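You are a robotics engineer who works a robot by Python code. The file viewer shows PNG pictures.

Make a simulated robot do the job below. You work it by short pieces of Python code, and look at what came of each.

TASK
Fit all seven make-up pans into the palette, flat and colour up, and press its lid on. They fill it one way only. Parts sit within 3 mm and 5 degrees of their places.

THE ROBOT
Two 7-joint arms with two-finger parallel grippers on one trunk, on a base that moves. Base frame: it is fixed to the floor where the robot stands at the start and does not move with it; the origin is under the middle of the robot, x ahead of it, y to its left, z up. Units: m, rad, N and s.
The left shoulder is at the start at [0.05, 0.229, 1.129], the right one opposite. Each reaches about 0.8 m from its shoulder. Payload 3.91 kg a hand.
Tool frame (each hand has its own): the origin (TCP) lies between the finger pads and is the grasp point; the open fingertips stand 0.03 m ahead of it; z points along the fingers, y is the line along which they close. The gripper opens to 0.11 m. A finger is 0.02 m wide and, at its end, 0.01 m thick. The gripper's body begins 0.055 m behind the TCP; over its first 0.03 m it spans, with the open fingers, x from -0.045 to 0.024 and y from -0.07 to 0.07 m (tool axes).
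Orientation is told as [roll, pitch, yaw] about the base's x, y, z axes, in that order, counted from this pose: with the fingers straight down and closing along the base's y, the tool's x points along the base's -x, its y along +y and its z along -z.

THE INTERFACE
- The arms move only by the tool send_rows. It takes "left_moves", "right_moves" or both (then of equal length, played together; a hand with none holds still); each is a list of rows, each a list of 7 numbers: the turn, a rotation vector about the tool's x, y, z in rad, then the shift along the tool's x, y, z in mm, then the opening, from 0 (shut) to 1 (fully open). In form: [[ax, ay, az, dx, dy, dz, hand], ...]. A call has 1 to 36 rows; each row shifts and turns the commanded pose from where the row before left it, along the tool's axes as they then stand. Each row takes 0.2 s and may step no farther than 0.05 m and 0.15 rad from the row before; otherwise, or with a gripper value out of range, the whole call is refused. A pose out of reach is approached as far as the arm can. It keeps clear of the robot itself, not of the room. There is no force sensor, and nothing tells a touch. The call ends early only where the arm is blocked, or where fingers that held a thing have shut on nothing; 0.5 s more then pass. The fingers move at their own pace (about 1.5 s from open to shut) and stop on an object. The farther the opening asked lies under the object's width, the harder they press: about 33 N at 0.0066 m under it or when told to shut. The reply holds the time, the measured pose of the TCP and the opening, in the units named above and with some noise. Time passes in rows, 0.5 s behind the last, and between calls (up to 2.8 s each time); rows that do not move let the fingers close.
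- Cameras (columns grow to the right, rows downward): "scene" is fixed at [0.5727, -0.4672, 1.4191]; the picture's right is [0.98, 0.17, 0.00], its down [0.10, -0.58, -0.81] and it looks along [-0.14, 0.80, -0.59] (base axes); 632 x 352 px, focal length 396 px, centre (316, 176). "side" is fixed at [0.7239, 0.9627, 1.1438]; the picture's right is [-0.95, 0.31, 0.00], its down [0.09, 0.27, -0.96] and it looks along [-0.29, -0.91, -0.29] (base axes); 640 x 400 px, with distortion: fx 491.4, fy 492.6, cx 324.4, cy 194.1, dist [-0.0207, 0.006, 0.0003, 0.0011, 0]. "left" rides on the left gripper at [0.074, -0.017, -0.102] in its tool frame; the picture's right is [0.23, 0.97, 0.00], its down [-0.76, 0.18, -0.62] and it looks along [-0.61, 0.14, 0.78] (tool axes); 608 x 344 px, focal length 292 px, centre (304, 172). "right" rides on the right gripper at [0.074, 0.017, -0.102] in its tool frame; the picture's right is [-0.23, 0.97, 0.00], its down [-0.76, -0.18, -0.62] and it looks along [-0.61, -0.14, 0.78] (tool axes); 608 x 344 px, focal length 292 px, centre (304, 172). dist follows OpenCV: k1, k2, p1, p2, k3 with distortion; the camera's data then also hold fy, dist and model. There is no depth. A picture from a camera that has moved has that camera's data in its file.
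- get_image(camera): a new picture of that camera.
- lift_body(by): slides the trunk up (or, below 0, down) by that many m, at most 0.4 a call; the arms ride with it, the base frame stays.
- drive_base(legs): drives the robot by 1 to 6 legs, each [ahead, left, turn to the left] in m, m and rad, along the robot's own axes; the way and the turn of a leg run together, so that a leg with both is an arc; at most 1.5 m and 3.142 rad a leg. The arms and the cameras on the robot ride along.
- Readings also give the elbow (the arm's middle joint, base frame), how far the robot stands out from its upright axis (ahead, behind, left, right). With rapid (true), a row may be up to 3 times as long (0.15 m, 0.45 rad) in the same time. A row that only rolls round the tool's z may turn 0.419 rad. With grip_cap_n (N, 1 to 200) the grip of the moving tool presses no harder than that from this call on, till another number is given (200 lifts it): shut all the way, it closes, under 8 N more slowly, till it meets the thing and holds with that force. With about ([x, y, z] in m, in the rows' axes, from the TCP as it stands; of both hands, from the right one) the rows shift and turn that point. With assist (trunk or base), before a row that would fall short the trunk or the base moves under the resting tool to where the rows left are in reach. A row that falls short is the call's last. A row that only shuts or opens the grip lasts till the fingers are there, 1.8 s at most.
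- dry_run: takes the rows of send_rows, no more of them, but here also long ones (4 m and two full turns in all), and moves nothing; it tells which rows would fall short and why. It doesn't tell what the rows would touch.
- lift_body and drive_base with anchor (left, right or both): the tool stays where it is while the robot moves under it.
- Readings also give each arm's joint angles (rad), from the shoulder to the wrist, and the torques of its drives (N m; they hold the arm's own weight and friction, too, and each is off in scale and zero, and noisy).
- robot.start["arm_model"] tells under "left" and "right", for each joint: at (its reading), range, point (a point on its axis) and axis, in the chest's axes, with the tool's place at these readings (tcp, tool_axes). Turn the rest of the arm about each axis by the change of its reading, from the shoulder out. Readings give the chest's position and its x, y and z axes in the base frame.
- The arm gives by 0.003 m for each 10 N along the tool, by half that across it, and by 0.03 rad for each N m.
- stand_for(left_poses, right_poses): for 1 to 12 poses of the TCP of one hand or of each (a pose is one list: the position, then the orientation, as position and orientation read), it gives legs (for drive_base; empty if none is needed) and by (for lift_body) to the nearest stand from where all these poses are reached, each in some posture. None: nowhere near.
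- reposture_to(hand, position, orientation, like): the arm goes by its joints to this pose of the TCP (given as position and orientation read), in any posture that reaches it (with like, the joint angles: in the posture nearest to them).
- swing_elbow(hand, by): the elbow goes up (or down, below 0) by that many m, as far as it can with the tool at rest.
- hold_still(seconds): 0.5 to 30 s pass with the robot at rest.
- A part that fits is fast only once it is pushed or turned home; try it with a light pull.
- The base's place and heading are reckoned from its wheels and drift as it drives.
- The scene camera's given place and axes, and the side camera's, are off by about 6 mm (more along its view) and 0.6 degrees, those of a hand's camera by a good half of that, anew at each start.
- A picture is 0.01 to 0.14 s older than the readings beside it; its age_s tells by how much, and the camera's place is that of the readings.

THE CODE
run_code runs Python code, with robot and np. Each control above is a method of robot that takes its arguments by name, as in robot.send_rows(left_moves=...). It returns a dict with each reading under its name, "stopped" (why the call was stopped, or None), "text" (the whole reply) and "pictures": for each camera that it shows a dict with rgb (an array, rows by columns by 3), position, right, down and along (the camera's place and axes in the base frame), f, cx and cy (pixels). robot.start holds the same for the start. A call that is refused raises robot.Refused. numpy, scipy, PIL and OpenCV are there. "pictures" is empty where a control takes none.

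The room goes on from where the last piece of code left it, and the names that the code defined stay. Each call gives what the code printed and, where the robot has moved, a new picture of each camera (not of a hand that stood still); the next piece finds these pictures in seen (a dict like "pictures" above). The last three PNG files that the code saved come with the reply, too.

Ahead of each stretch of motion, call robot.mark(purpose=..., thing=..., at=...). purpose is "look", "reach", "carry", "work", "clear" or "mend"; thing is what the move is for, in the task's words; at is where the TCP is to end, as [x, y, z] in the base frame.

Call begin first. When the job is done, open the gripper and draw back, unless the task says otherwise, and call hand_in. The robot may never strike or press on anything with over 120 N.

Request:
begin()

```text
The code runs in /workdir/runs/start0.
t: 0.0
left_position: [0.3503, 0.3789, 1.1174]
left_orientation: [0.001, 0.002, -0.001]
left_gripper_width: 0.1098
left_joint angles: [-0.014, 2.122, 0.253, 1.93, 2.166, -1.573, 0.435]
left_joint torques: [8.86, 6.09, 4.88, -2.44, 0.13, -0.01, -0.07]
left_elbow: [0.0702, 0.4912, 1.2953]
right_position: [0.3518, -0.0198, 1.1084]
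right_orientation: [0.0, 0.0, 0.0]
right_gripper_width: 0.11
right_joint angles: [1.841, 0.319, -1.304, 1.826, -1.222, 1.834, -1.553]
right_joint torques: [13.53, -0.01, 5.95, -1.45, 0.04, -0.03, 0.08]
right_elbow: [0.3394, -0.3099, 1.2129]
trunk travel left (down, up): [-0.349, 0.154]
robot x, y, heading: [0.0001, -0.0011, -0.004]
stands out: [0.408, 0.295, 0.563, 0.367]
chest position: [-0.0001, 0.0, 1.1282]
chest axes: [[1.0, 0.0, 0.0], [0.0, 1.0, 0.0], [0.0, 0.0, 1.0]]
at 0 s; pictures: scene, right, left, side
```

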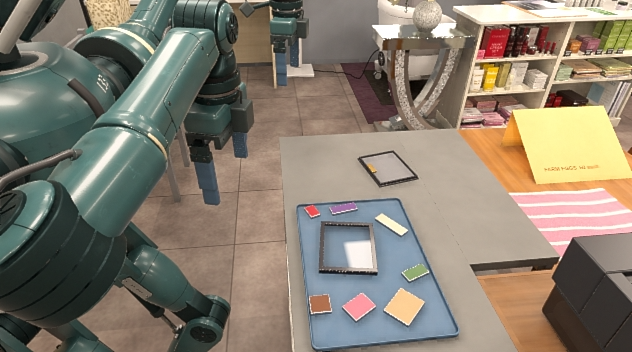

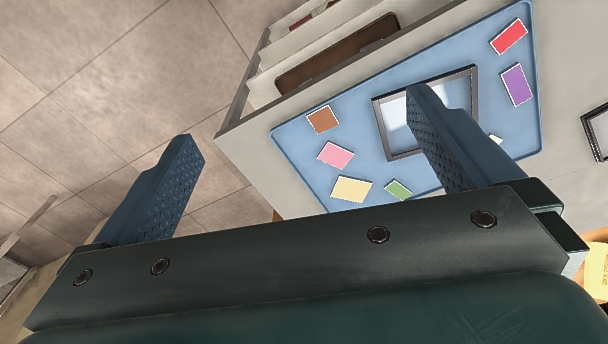

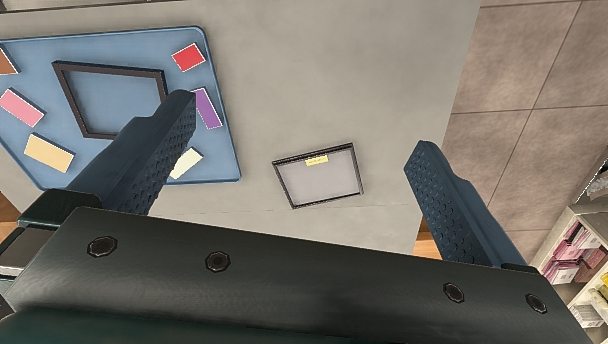

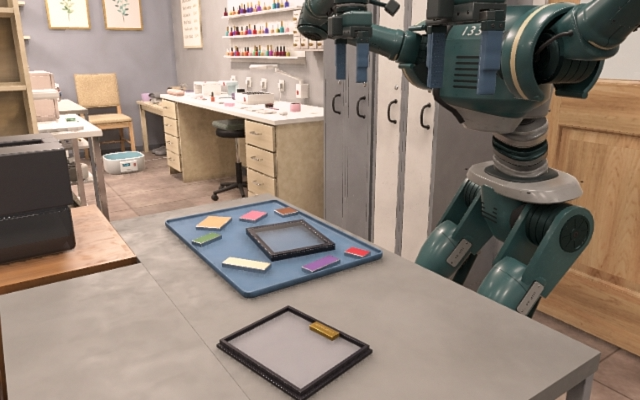

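```python
from PIL import Image
import cv2, os
print(robot.start.keys())
P=robot.start['pictures']
for k,v in P.items():
    print(k,{a:(b if a!='rgb' else b.shape) for a,b in v.items()})
print(robot.start['arm_model'])
def crop(img,x0,y0,x1,y1,s,name):
    c=img[y0:y1,x0:x1]
    c=cv2.resize(c,None,fx=s,fy=s,interpolation=cv2.INTER_CUBIC)
    Image.fromarray(c).save(name)
crop(P['scene']['rgb'],280,140,480,352,5,'a.png')
crop(P['side']['rgb'],150,185,400,400,5,'b.png')
crop(P['left']['rgb'],0,10,400,230,4,'c.png')
print(os.listdir('.'))
```

```text
dict_keys(['stopped', 'text', 't', 'left_position', 'left_orientation', 'left_gripper_width', 'left_joint angles', 'left_joint torques', 'left_elbow', 'right_position', 'right_orientation', 'right_gripper_width', 'right_joint angles', 'right_joint torques', 'right_elbow', 'trunk travel left (down, up)', 'robot x, y, heading', 'stands out', 'chest position', 'chest axes', 'pictures', 'arm_model'])
scene {'position': array([ 0.5727, -0.4672,  1.4191]), 'right': array([0.9846, 0.1747, 0.    ]), 'down': array([ 0.1025, -0.5774, -0.81  ]), 'along': array([-0.1415,  0.7975, -0.5864]), 'f': 395.5, 'cx': 316.0, 'cy': 176.0, 'age_s': 0.094, 'rgb': (352, 632, 3)}
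right {'position': array([ 0.2788, -0.0039,  1.2106]), 'right': array([0.2271, 0.9739, 0.0014]), 'down': array([ 0.761 , -0.1783,  0.6238]), 'along': array([ 0.6077, -0.1406, -0.7816]), 'f': 292.1, 'cx': 304.0, 'cy': 172.0, 'age_s': 0.089, 'rgb': (344, 608, 3)}
left {'position': array([0.2776, 0.3612, 1.2186]), 'right': array([-2.268e-01,  9.740e-01,  3.000e-04]), 'down': array([0.7609, 0.177 , 0.6243]), 'along': array([ 0.6079,  0.1418, -0.7813]), 'f': 292.1, 'cx': 304.0, 'cy': 172.0, 'age_s': 0.102, 'rgb': (344, 608, 3)}
side {'position': array([0.7239, 0.9627, 1.1438]), 'right': array([-0.9517,  0.3072,  0.    ]), 'down': array([ 0.0881,  0.2729, -0.958 ]), 'along': array([-0.2943, -0.9117, -0.2867]), 'f': 491.4, 'cx': 324.4, 'cy': 194.1, 'fy': 492.6, 'dist': array([-0.0207,  0.006 ,  0.0003,  0.0011,  0.    ]), 'model': 'radial', 'age_s': 0.11, 'rgb': (400, 640, 3)}
{'left': {'at': [-0.01344, 2.12284, 0.25272, 1.92964, 2.16665, -1.57307, 0.43529], 'range': [[-1.15192, 2.96706], [-0.40143, 2.56563], [-2.56563, 2.56563], [0.03491, 2.51327], [-2.86234, 2.86234], [-2.00713, 2.00713], [-3.00197, 3.00197]], 'point': [[0.05, 0.1646, 0.0], [0.05, 0.229, 0.0], [0.0507, 0.3082, 0.0488], [0.0716, 0.4903, 0.1665], [0.1656, 0.4649, 0.178], [0.3506, 0.3788, 0.1786], [0.3506, 0.3788, 0.1236]], 'axis': [[0.0, -1.0, 0.0], [0.9999, 0.0, -0.0135], [-0.0071, -0.8515, -0.5243], [0.2388, 0.5077, -0.8278], [-0.9067, 0.4218, -0.0029], [-0.4218, -0.9067, 0.0001], [-0.0006, 0.0004, 1.0]], 'slides': [False, False, False, False, False, False, False], 'tcp': [0.3507, 0.3788, -0.0114], 'tool_axes': [[-1.0, 0.0001, -0.0006], [0.0001, 1.0, -0.0004], [0.0006, -0.0004, -1.0]]}, 'right': {'at': [1.84097, 0.31992, -1.30376, 1.82631, -1.22225, 1.83364, -1.55299], 'range': [[-1.15192, 2.96706], [-0.40143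, 2.56563], [-2.56563, 2.56563], [0.03491, 2.51327], [-2.86234, 2.86234], [-2.00713, 2.00713], [-3.00197, 3.00197]], 'point': [[0.05, -0.1646, 0.0], [0.05, -0.229, 0.0], [0.1351, -0.2582, 0.0236], [0.338, -0.3082, 0.0853], [0.3553, -0.217, 0.1169], [0.3519, -0.02, 0.17], [0.3519, -0.02, 0.115]], 'axis': [[0.0, -1.0, 0.0], [0.2669, 0.0, -0.9637], [0.9148, -0.3145, 0.2534], [-0.3374, -0.2505, 0.9074], [-0.0165, 0.9654, 0.2604], [-0.9999, -0.0171, -0.0001], [0.0001, 0.0006, -1.0]], 'slides': [False, False, False, False, False, False, False], 'tcp': [0.3519, -0.0199, -0.02], 'tool_axes': [[-1.0, 0.0008, -0.0001], [0.0008, 1.0, 0.0006], [0.0001, 0.0006, -1.0]]}}
['now.json', '.link', '.new', 'a.png', '.mark', 'c.png', '.shown', 'printed.txt', 'pics', 'b.png']
at 0 s; pictures: a.png, b.png, c.png
```

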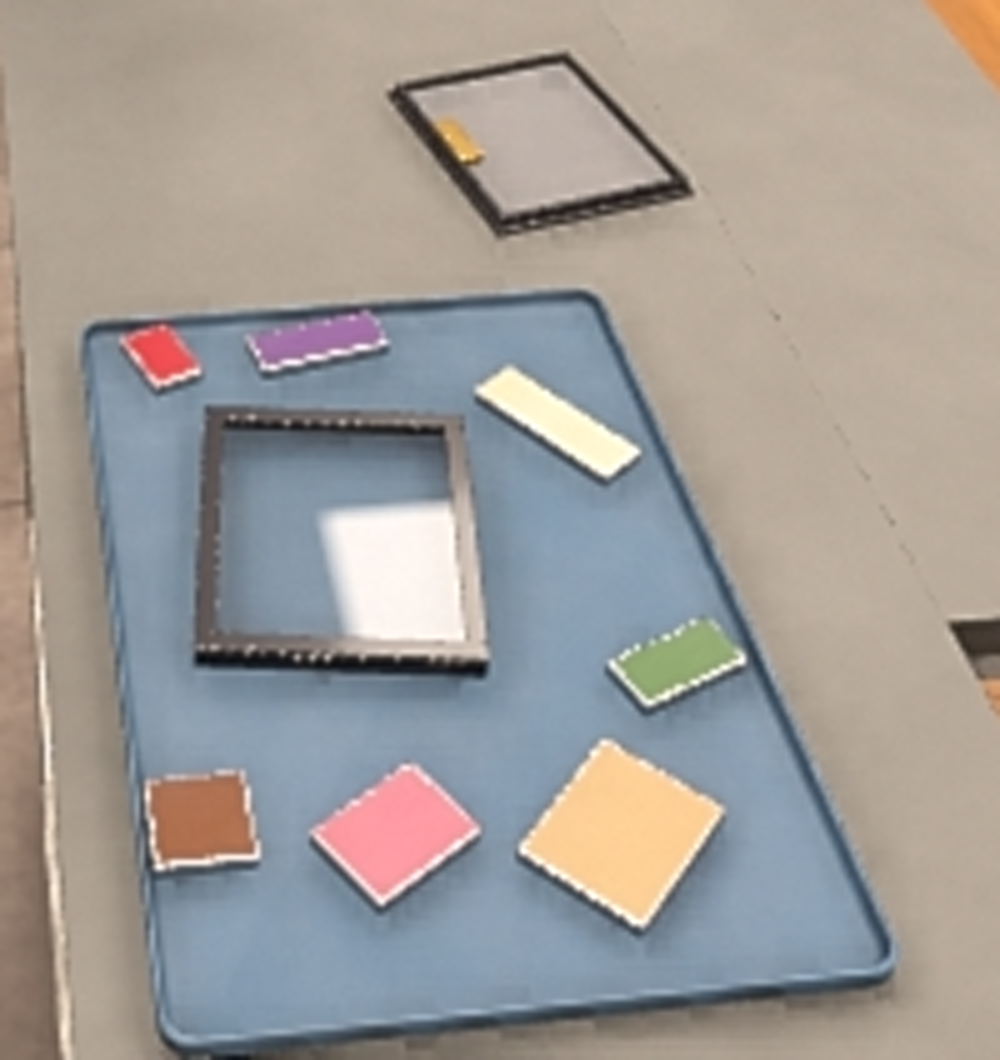

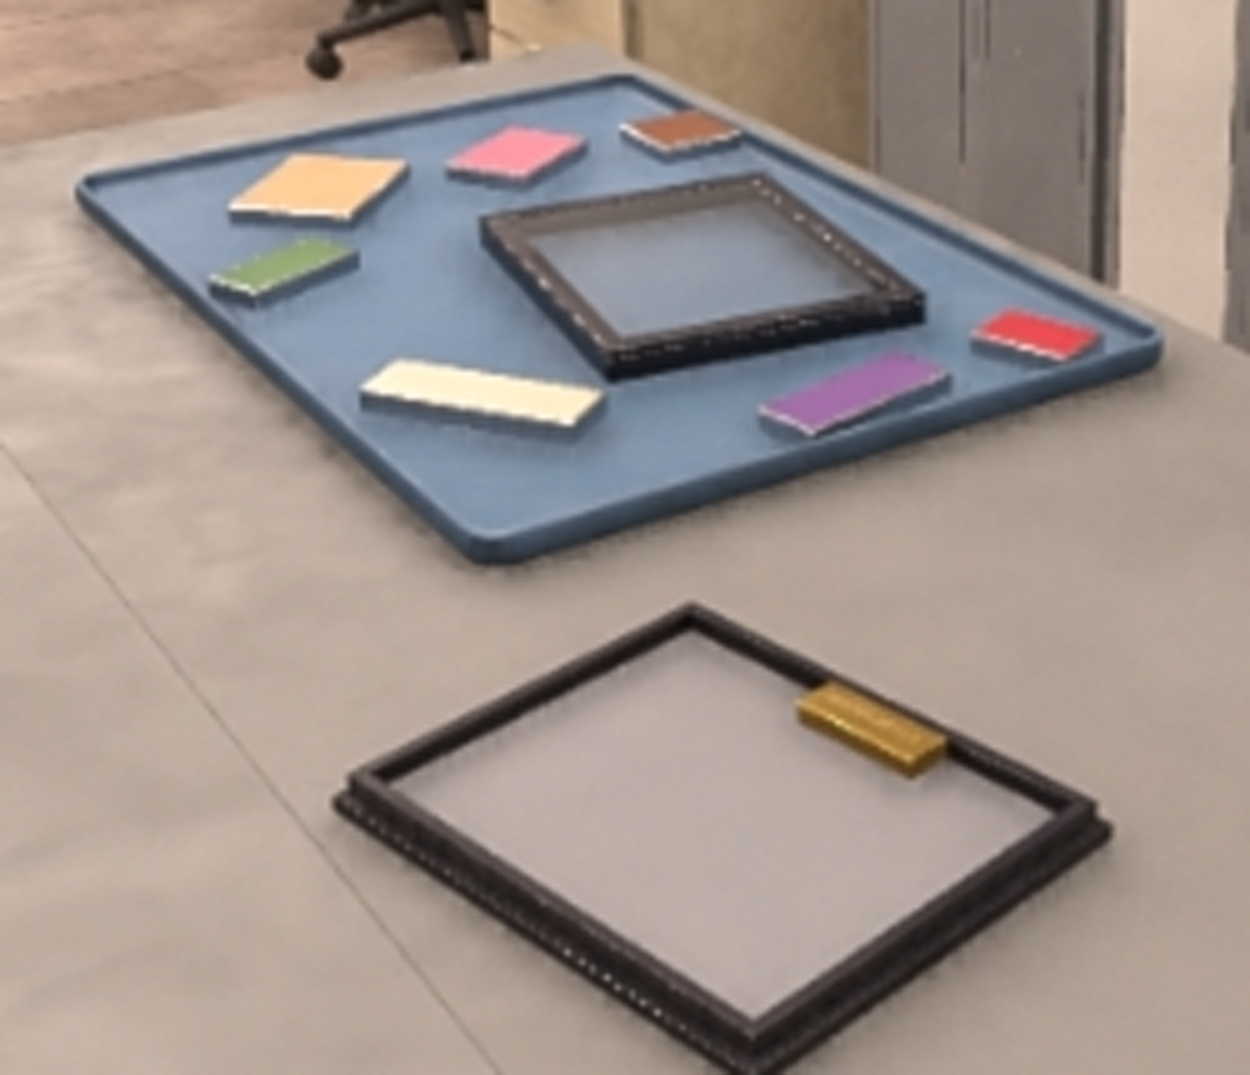

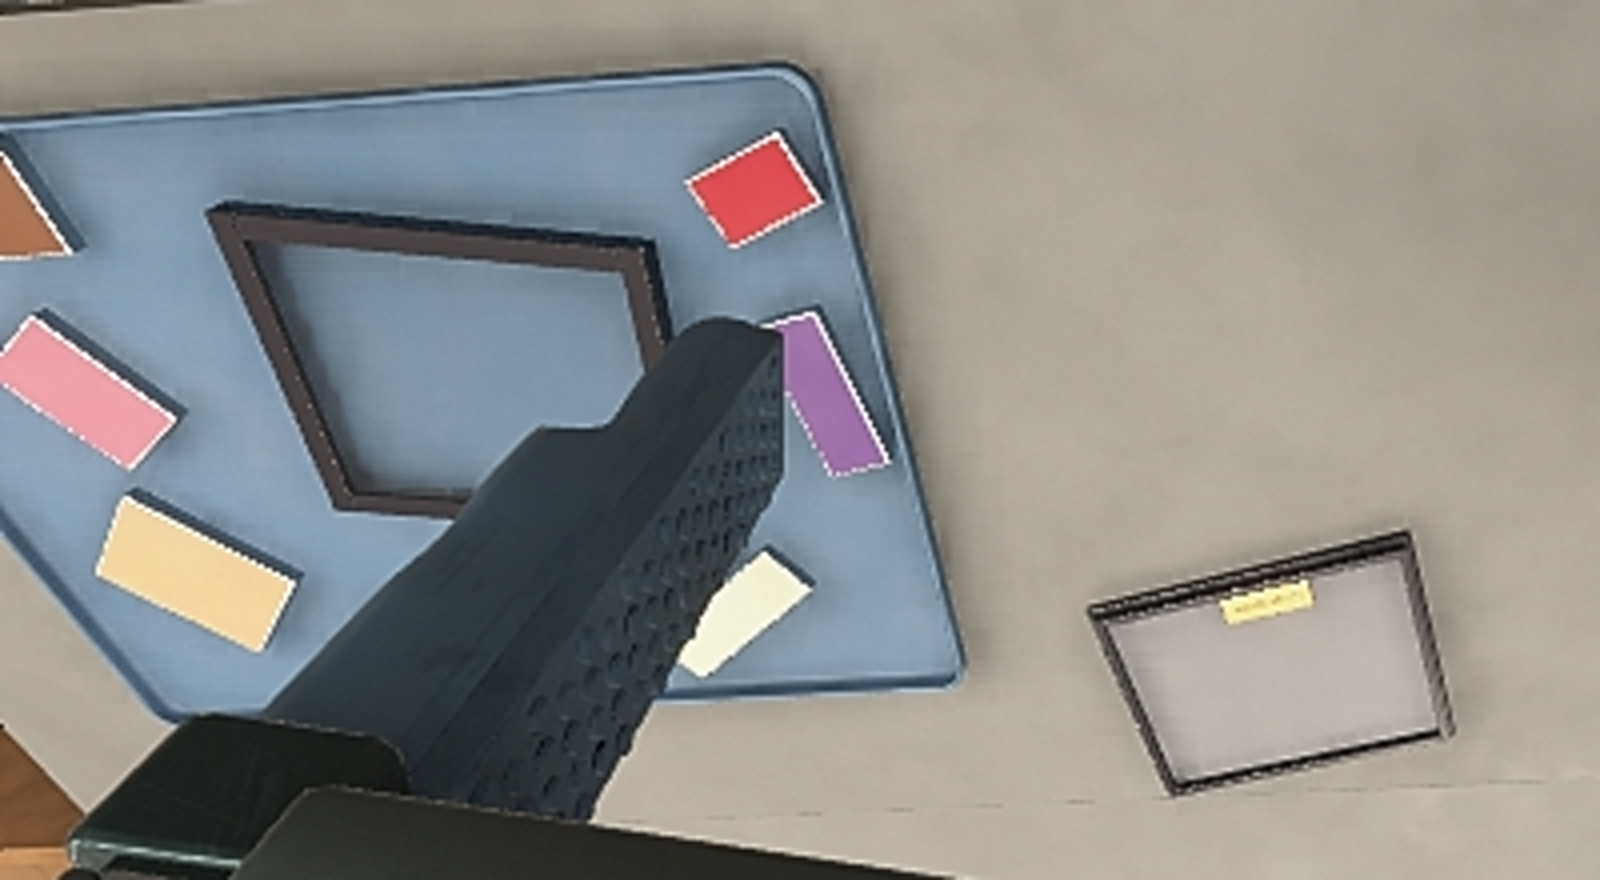

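```python
def avg_img(cam,n=6):
    ims=[];ps=[]
    for i in range(n):
        r=robot.get_image(camera=cam)
        p=r['pictures'][cam]; ims.append(p['rgb'].astype(np.float32)); ps.append(p)
    q=dict(ps[-1]); q['rgb']=np.clip(np.mean(ims,0)+0.5,0,255).astype(np.uint8); q['f32']=np.mean(ims,0)
    for k in ['position','right','down','along']:
        q[k]=np.mean([p[k] for p in ps],0)
    q['sd']=np.std(ims,0).mean(); q['psd']=np.std([p['position'] for p in ps],0)
    q['r']={k:v for k,v in r.items() if k!='pictures'}
    return q
S0={c:avg_img(c) for c in ['scene','side','left','right']}
for c in S0: print(c,S0[c]['sd'],S0[c]['psd'],S0[c]['position'])
print(S0['right']['r'])
crop(S0['right']['rgb'],260,0,560,220,5,'a.png')
crop(S0['scene']['rgb'],290,190,470,350,7,'b.png')
crop(S0['scene']['rgb'],345,140,430,195,12,'c.png')
```

```text
scene 0.6535738 [1.11022302e-16 0.00000000e+00 0.00000000e+00] [ 0.5727 -0.4672  1.4191]
side 0.65803754 [0. 0. 0.] [0.7239 0.9627 1.1438]
left 4.911106 [0.00000000e+00 0.00000000e+00 2.22044605e-16] [0.2776 0.3612 1.2186]
right 4.2965465 [0.00000000e+00 4.33680869e-19 2.22044605e-16] [ 0.2788 -0.0039  1.2106]
{'stopped': None, 'text': 'taken', 'taken': ''}
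at 0 s; pictures: a.png, b.png, c.png
```

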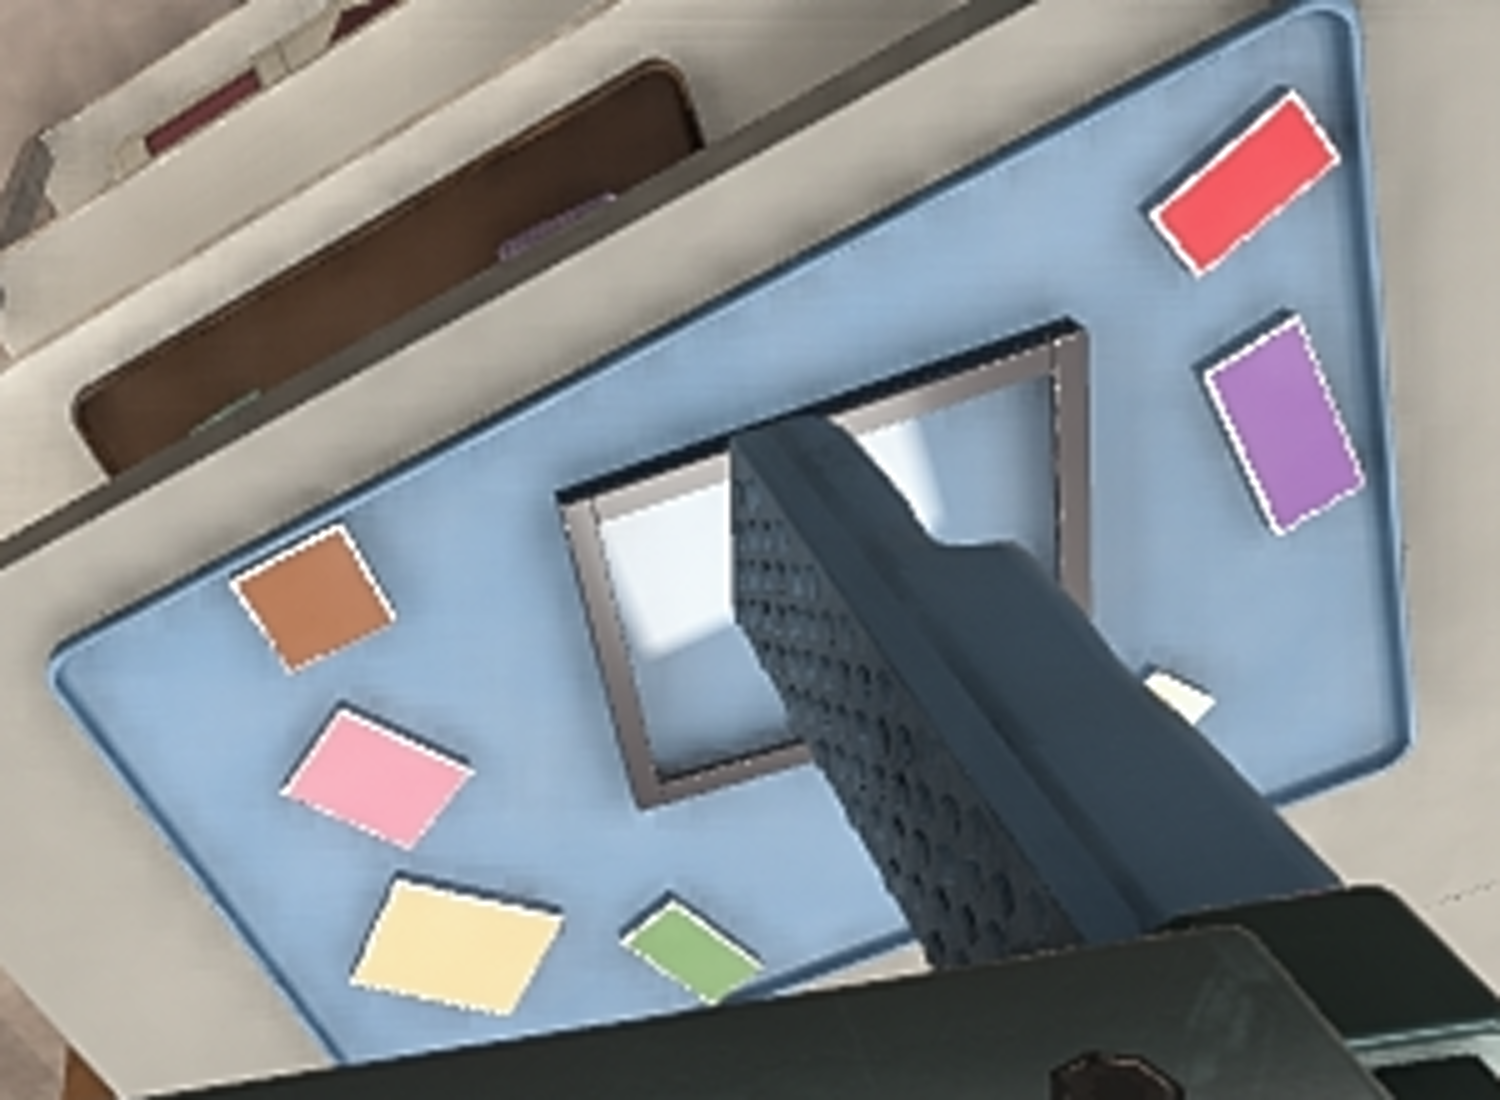

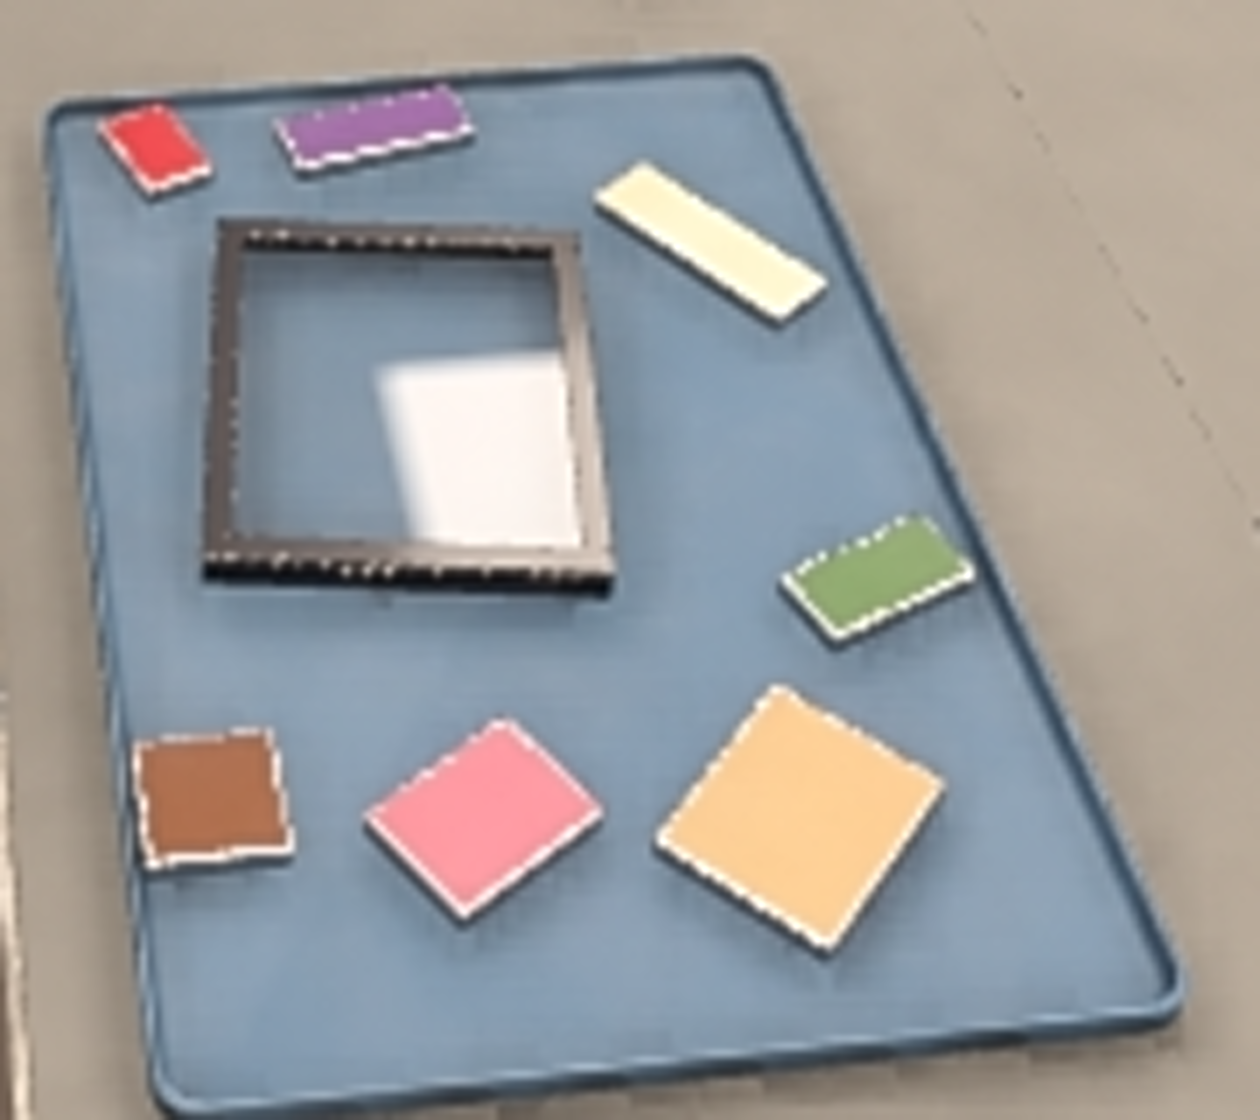

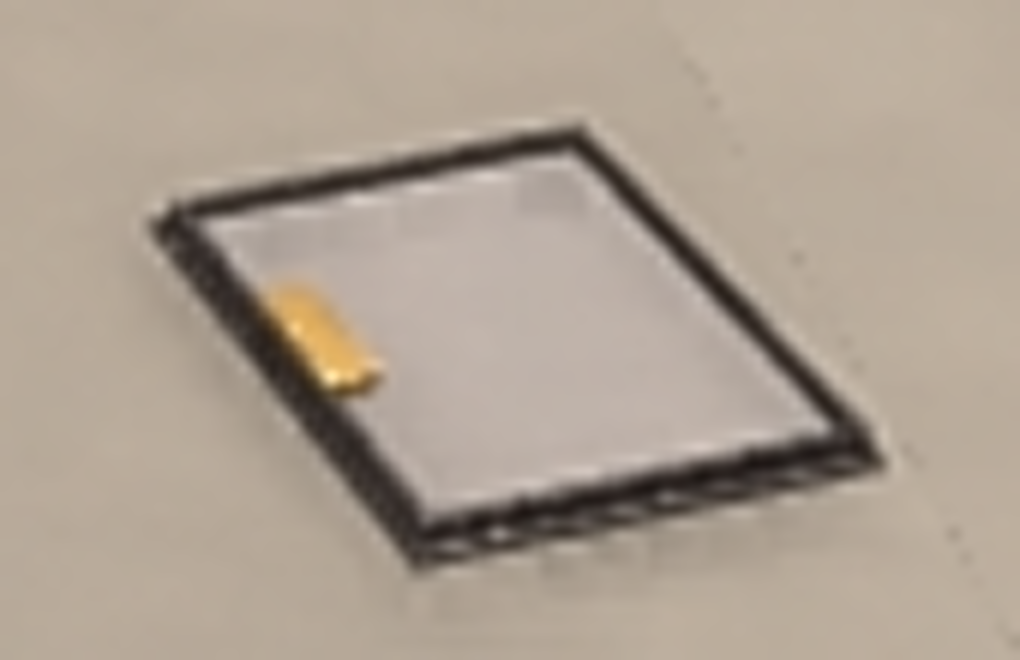

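```python
from scipy.spatial.transform import Rotation as Rot
from scipy.optimize import least_squares
np.set_printoptions(precision=4,suppress=True,linewidth=160)
def camR(p):
    R=np.array([p['right'],p['down'],p['along']]).T
    u,s,vt=np.linalg.svd(R); return u@vt
def proj(p,X,d=None):
    R=camR(p); C=np.array(p['position'])
    if d is not None:
        C=C+R@d[3:6]; R=R@Rot.from_rotvec(d[:3]).as_matrix()
    Y=(np.atleast_2d(X)-C)@R
    x=Y[:,0]/Y[:,2]; y=Y[:,1]/Y[:,2]
    if 'dist' in p:
        k1,k2,p1,p2,k3=p['dist']; r2=x*x+y*y; g=1+k1*r2+k2*r2**2+k3*r2**3
        x,y=x*g+2*p1*x*y+p2*(r2+2*x*x), y*g+p1*(r2+2*y*y)+2*p2*x*y
    return np.stack([p['f']*x+p['cx'],p.get('fy',p['f'])*y+p['cy']],1)
def ray(p,uv,d=None):
    R=camR(p); C=np.array(p['position'])
    if d is not None:
        C=C+R@d[3:6]; R=R@Rot.from_rotvec(d[:3]).as_matrix()
    uv=np.atleast_2d(np.array(uv,float))
    if 'dist' in p:
        K=np.array([[p['f'],0,p['cx']],[0,p['fy'],p['cy']],[0,0,1]])
        xy=cv2.undistortPoints(uv.reshape(-1,1,2),K,np.array(p['dist'])).reshape(-1,2)
    else: xy=(uv-[p['cx'],p['cy']])/p['f']
    return C,np.c_[xy,np.ones(len(xy))]@R.T
def onz(p,uv,z,d=None):
    C,D=ray(p,uv,d); t=(z-C[2])/D[:,2]; return C+D*t[:,None]
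def cv(pts,x0,y0,s): return [None if q is None else (x0+q[0]/s,y0+q[1]/s) for q in pts]
obs={'scene':{},'right':{},'left':{},'side':{}}
sc=dict(red=[(98,120),(160,100),(213,172),(150,195)],purple=[(272,120),(450,84),(476,130),(298,172)],cream=[(594,197),(645,160),(829,284),(781,322)],
green=[(779,578),(922,512),(977,571),(835,642)],tan=[(655,838),(776,682),(946,783),(828,951)],pink=[(364,819),(503,716),(604,811),(463,919)],brown=[(132,740),(273,728),(294,853),(146,868)],
pout=[(219,218),(580,230),(616,568),(201,553)],pin=[(246,236),(553,245),(583,547),(236,538)])
for k,v in sc.items(): obs['scene'][k]=cv(v,290,190,7)
obs['scene']['lidtop']=cv([(172,203),(580,122),(868,428),(418,535)],345,140,12)
rt=dict(red=[(1293,90),(1340,157),(1198,277),(1149,213)],purple=[(1297,315),(1365,482),(1280,536),(1203,374)],brown=[(342,524),(397,617),(292,673),(230,581)],
pink=[(343,708),(474,769),(409,850),(281,793)],tan=[(399,877),(565,917),(509,1015),(351,982)],green=[(671,901),(764,966),(713,1004),(621,941)],pout=[(1087,331),None,(642,810),(558,506)],pin=[(1052,375),None,(664,790),(600,521)])
for k,v in rt.items(): obs['right'][k]=cv(v,260,0,5)
lf=dict(red=[(778,131),(824,202),(733,248),(685,182)],purple=[(815,311),(890,462),(835,476),None],cream=[(762,552),(813,588),(703,678),None],pink=[(33,314),(178,418),(131,469),None],tan=[(126,494),(298,581),(262,653),(95,571)],pout=[(643,250),None,(335,510),(205,212)],pin=[(621,272),None,(357,497),(243,240)],lidtop=[(1408,543),(1445,735),(1178,793),(1095,617)])
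for k,v in lf.items(): obs['left'][k]=cv(v,0,10,4)
sd=dict(red=[(1102,335),(1062,360),(972,337),(1012,310)],purple=[(951,374),(811,433),(758,408),(903,353)],cream=[(607,392),(574,426),(360,388),(398,358)],green=[(255,298),None,None,None],tan=[(409,160),(350,218),(229,208),(294,153)],pink=[(586,137),(525,178),(446,168),(508,127)],pout=[(924,295),(612,357),(480,217),(764,172)],lidtop=[(1095,800),(755,1040),(349,775),(692,602)])
sd['green']=[(359,250),(253,298),(209,282),(316,236)]
for k,v in sd.items(): obs['side'][k]=cv(v,150,185,5)
def rect(cx,cy,th,a,b,z):
    u=np.array([np.cos(th),np.sin(th)]); v=np.array([-u[1],u[0]])
    c=np.array([cx,cy])
    return np.array([[*(c+sa*a/2*u+sb*b/2*v),z] for sa,sb in [(-1,1),(1,1),(1,-1),(-1,-1)]])
def tri(os_):
    A=np.zeros((3,3));b=np.zeros(3)
    for C,D in os_:
        D=D[0]/np.linalg.norm(D[0]); M=np.eye(3)-np.outer(D,D); A+=M; b+=M@C
    return np.linalg.solve(A,b)
names=list(obs['scene'].keys()); init={}
for n in names:
    X=np.array([tri([ray(S0[c],obs[c][n][i]) for c in obs if n in obs[c] and obs[c][n][i] is not None]) if sum(1 for c in obs if n in obs[c] and obs[c][n][i] is not None)>1 else onz(S0['scene'],obs['scene'][n][i],0.84)[0] for i in range(4)])
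    c=X.mean(0); u=(X[1]-X[0]+X[2]-X[3])/2; v=(X[0]-X[3]+X[1]-X[2])/2
    init[n]=[c[0],c[1],np.arctan2(u[1],u[0]),np.linalg.norm(u[:2]),np.linalg.norm(v[:2]),c[2]]
    print(n,np.array(init[n]))
cams=list(obs)
pans=['red','purple','cream','green','tan','pink','brown']
def unpack(x):
    o={n:x[6*i:6*i+6] for i,n in enumerate(names)}; k=6*len(names)
    d={c:x[k+6*i:k+6*i+6] for i,c in enumerate(cams)}; return o,d
def res(x):
    o,d=unpack(x); r=[]
    for c in cams:
        for n,pts in obs[c].items():
            uv=proj(S0[c],rect(*o[n]),d[c])
            for i in range(4):
                if pts[i] is not None: r+=list((uv[i]-pts[i])/0.4)
        s=1 if c in('scene','side') else 0.55
        r+=list(d[c][:3]/(0.007*s))+list(d[c][3:]/(0.004*s))
    for n in pans[1:]: r.append((o[n][5]-o['red'][5])/0.0001)
    r.append((o['pin'][5]-o['pout'][5])/1e-4)
    return np.array(r)
x0=np.r_[np.concatenate([init[n] for n in names]),np.zeros(24)]
sol=least_squares(res,x0,loss='soft_l1',x_scale='jac'); O,D=unpack(sol.x)
print(np.sqrt(np.mean(sol.fun**2)))
for n in names: print(n,O[n][:2],np.degrees(O[n][2]).round(1),O[n][3:]*1000)
for c in cams: print(c,D[c])
```

```text
red [0.4363 0.2344 0.6525 0.0251 0.0387 0.8039]
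purple [0.5087 0.2588 0.4888 0.066  0.0251 0.8041]
cream [0.6236 0.2202 0.9548 0.0285 0.0788 0.8046]
green [0.6741 0.0845 0.6728 0.0527 0.0245 0.8049]
tan [0.6534 0.0004 1.0653 0.0648 0.0513 0.8064]
pink [ 0.5709 -0.0159  0.8533  0.052   0.0384  0.8058]
brown [ 0.5011 -0.024   0.3083  0.0383  0.0386  0.8049]
pout [0.5317 0.1329 0.1315 0.1168 0.1444 0.8089]
pin [ 0.5355  0.1233 -0.0478  0.0997  0.1088  0.8159]
lidtop [0.6068 0.4645 0.5139 0.1125 0.1382 0.8024]
0.8635314059480738
red [0.4352 0.2366] 37.4 [ 24.9323  38.0705 809.3108]
purple [0.5076 0.2615] 28.0 [ 64.6591  24.5053 809.3218]
cream [0.6231 0.2241] 52.2 [ 25.7227  77.9779 809.3311]
green [0.6748 0.09  ] 38.6 [ 52.5598  24.3113 809.2946]
tan [0.6528 0.0045] 60.9 [ 64.6507  51.5783 809.3129]
pink [ 0.5705 -0.0118] 48.9 [ 51.1428  38.7047 809.2961]
brown [ 0.4986 -0.0194] 17.4 [ 38.0438  38.6394 809.3062]
pout [0.5312 0.1366] 7.9 [118.2395 144.2831 813.7096]
pin [0.532  0.1368] 8.1 [102.0833 126.1617 813.7136]
lidtop [0.6054 0.4654] 29.5 [113.2811 137.8514 807.934 ]
scene [ 0.0044 -0.0007 -0.006  -0.0032 -0.0061 -0.0099]
right [ 0.0024  0.0016 -0.001   0.0042  0.0009 -0.0017]
left [-0.0013  0.0005  0.0008 -0.0017 -0.0035  0.0025]
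side [ 0.0052 -0.0027  0.0013 -0.0019  0.0022  0.0004]
at 0 s; pictures: none, as the robot has not moved
```

```python
def topview(p,d,cx,cy,th,w,h,z,s=8000,img=None):
    # picture: right = u axis (th), up = v axis
    W=int(w*s);H=int(h*s)
    a=(np.arange(W)+0.5-W/2)/s; b=-(np.arange(H)+0.5-H/2)/s
    A,B=np.meshgrid(a,b)
    X=np.stack([cx+A*np.cos(th)-B*np.sin(th),cy+A*np.sin(th)+B*np.cos(th),np.full_like(A,z)],-1).reshape(-1,3)
    uv=proj(p,X,d)-0.5
    return cv2.remap(p['rgb'] if img is None else img,uv[:,0].reshape(H,W).astype(np.float32),uv[:,1].reshape(H,W).astype(np.float32),cv2.INTER_CUBIC)
o=O['pout']
ims=[topview(S0[c],D[c],o[0],o[1],o[2],0.15,0.17,o[5],s=5000) for c in cams]
Image.fromarray(np.vstack([np.hstack(ims[:2]),np.hstack(ims[2:])])).save('a.png')
rows=[]
for c in cams:
    row=[]
    for n in pans:
        o=O[n]; im=topview(S0[c],D[c],o[0],o[1],o[2],0.08,0.09,o[5],s=3400).copy()
        row.append(im)
    rows.append(np.hstack(row))
Image.fromarray(np.vstack(rows)).save('b.png')
crop(S0['side']['rgb'],235,210,345,275,14,'c.png')
```

```text
at 0 s; pictures: a.png, b.png, c.png
```

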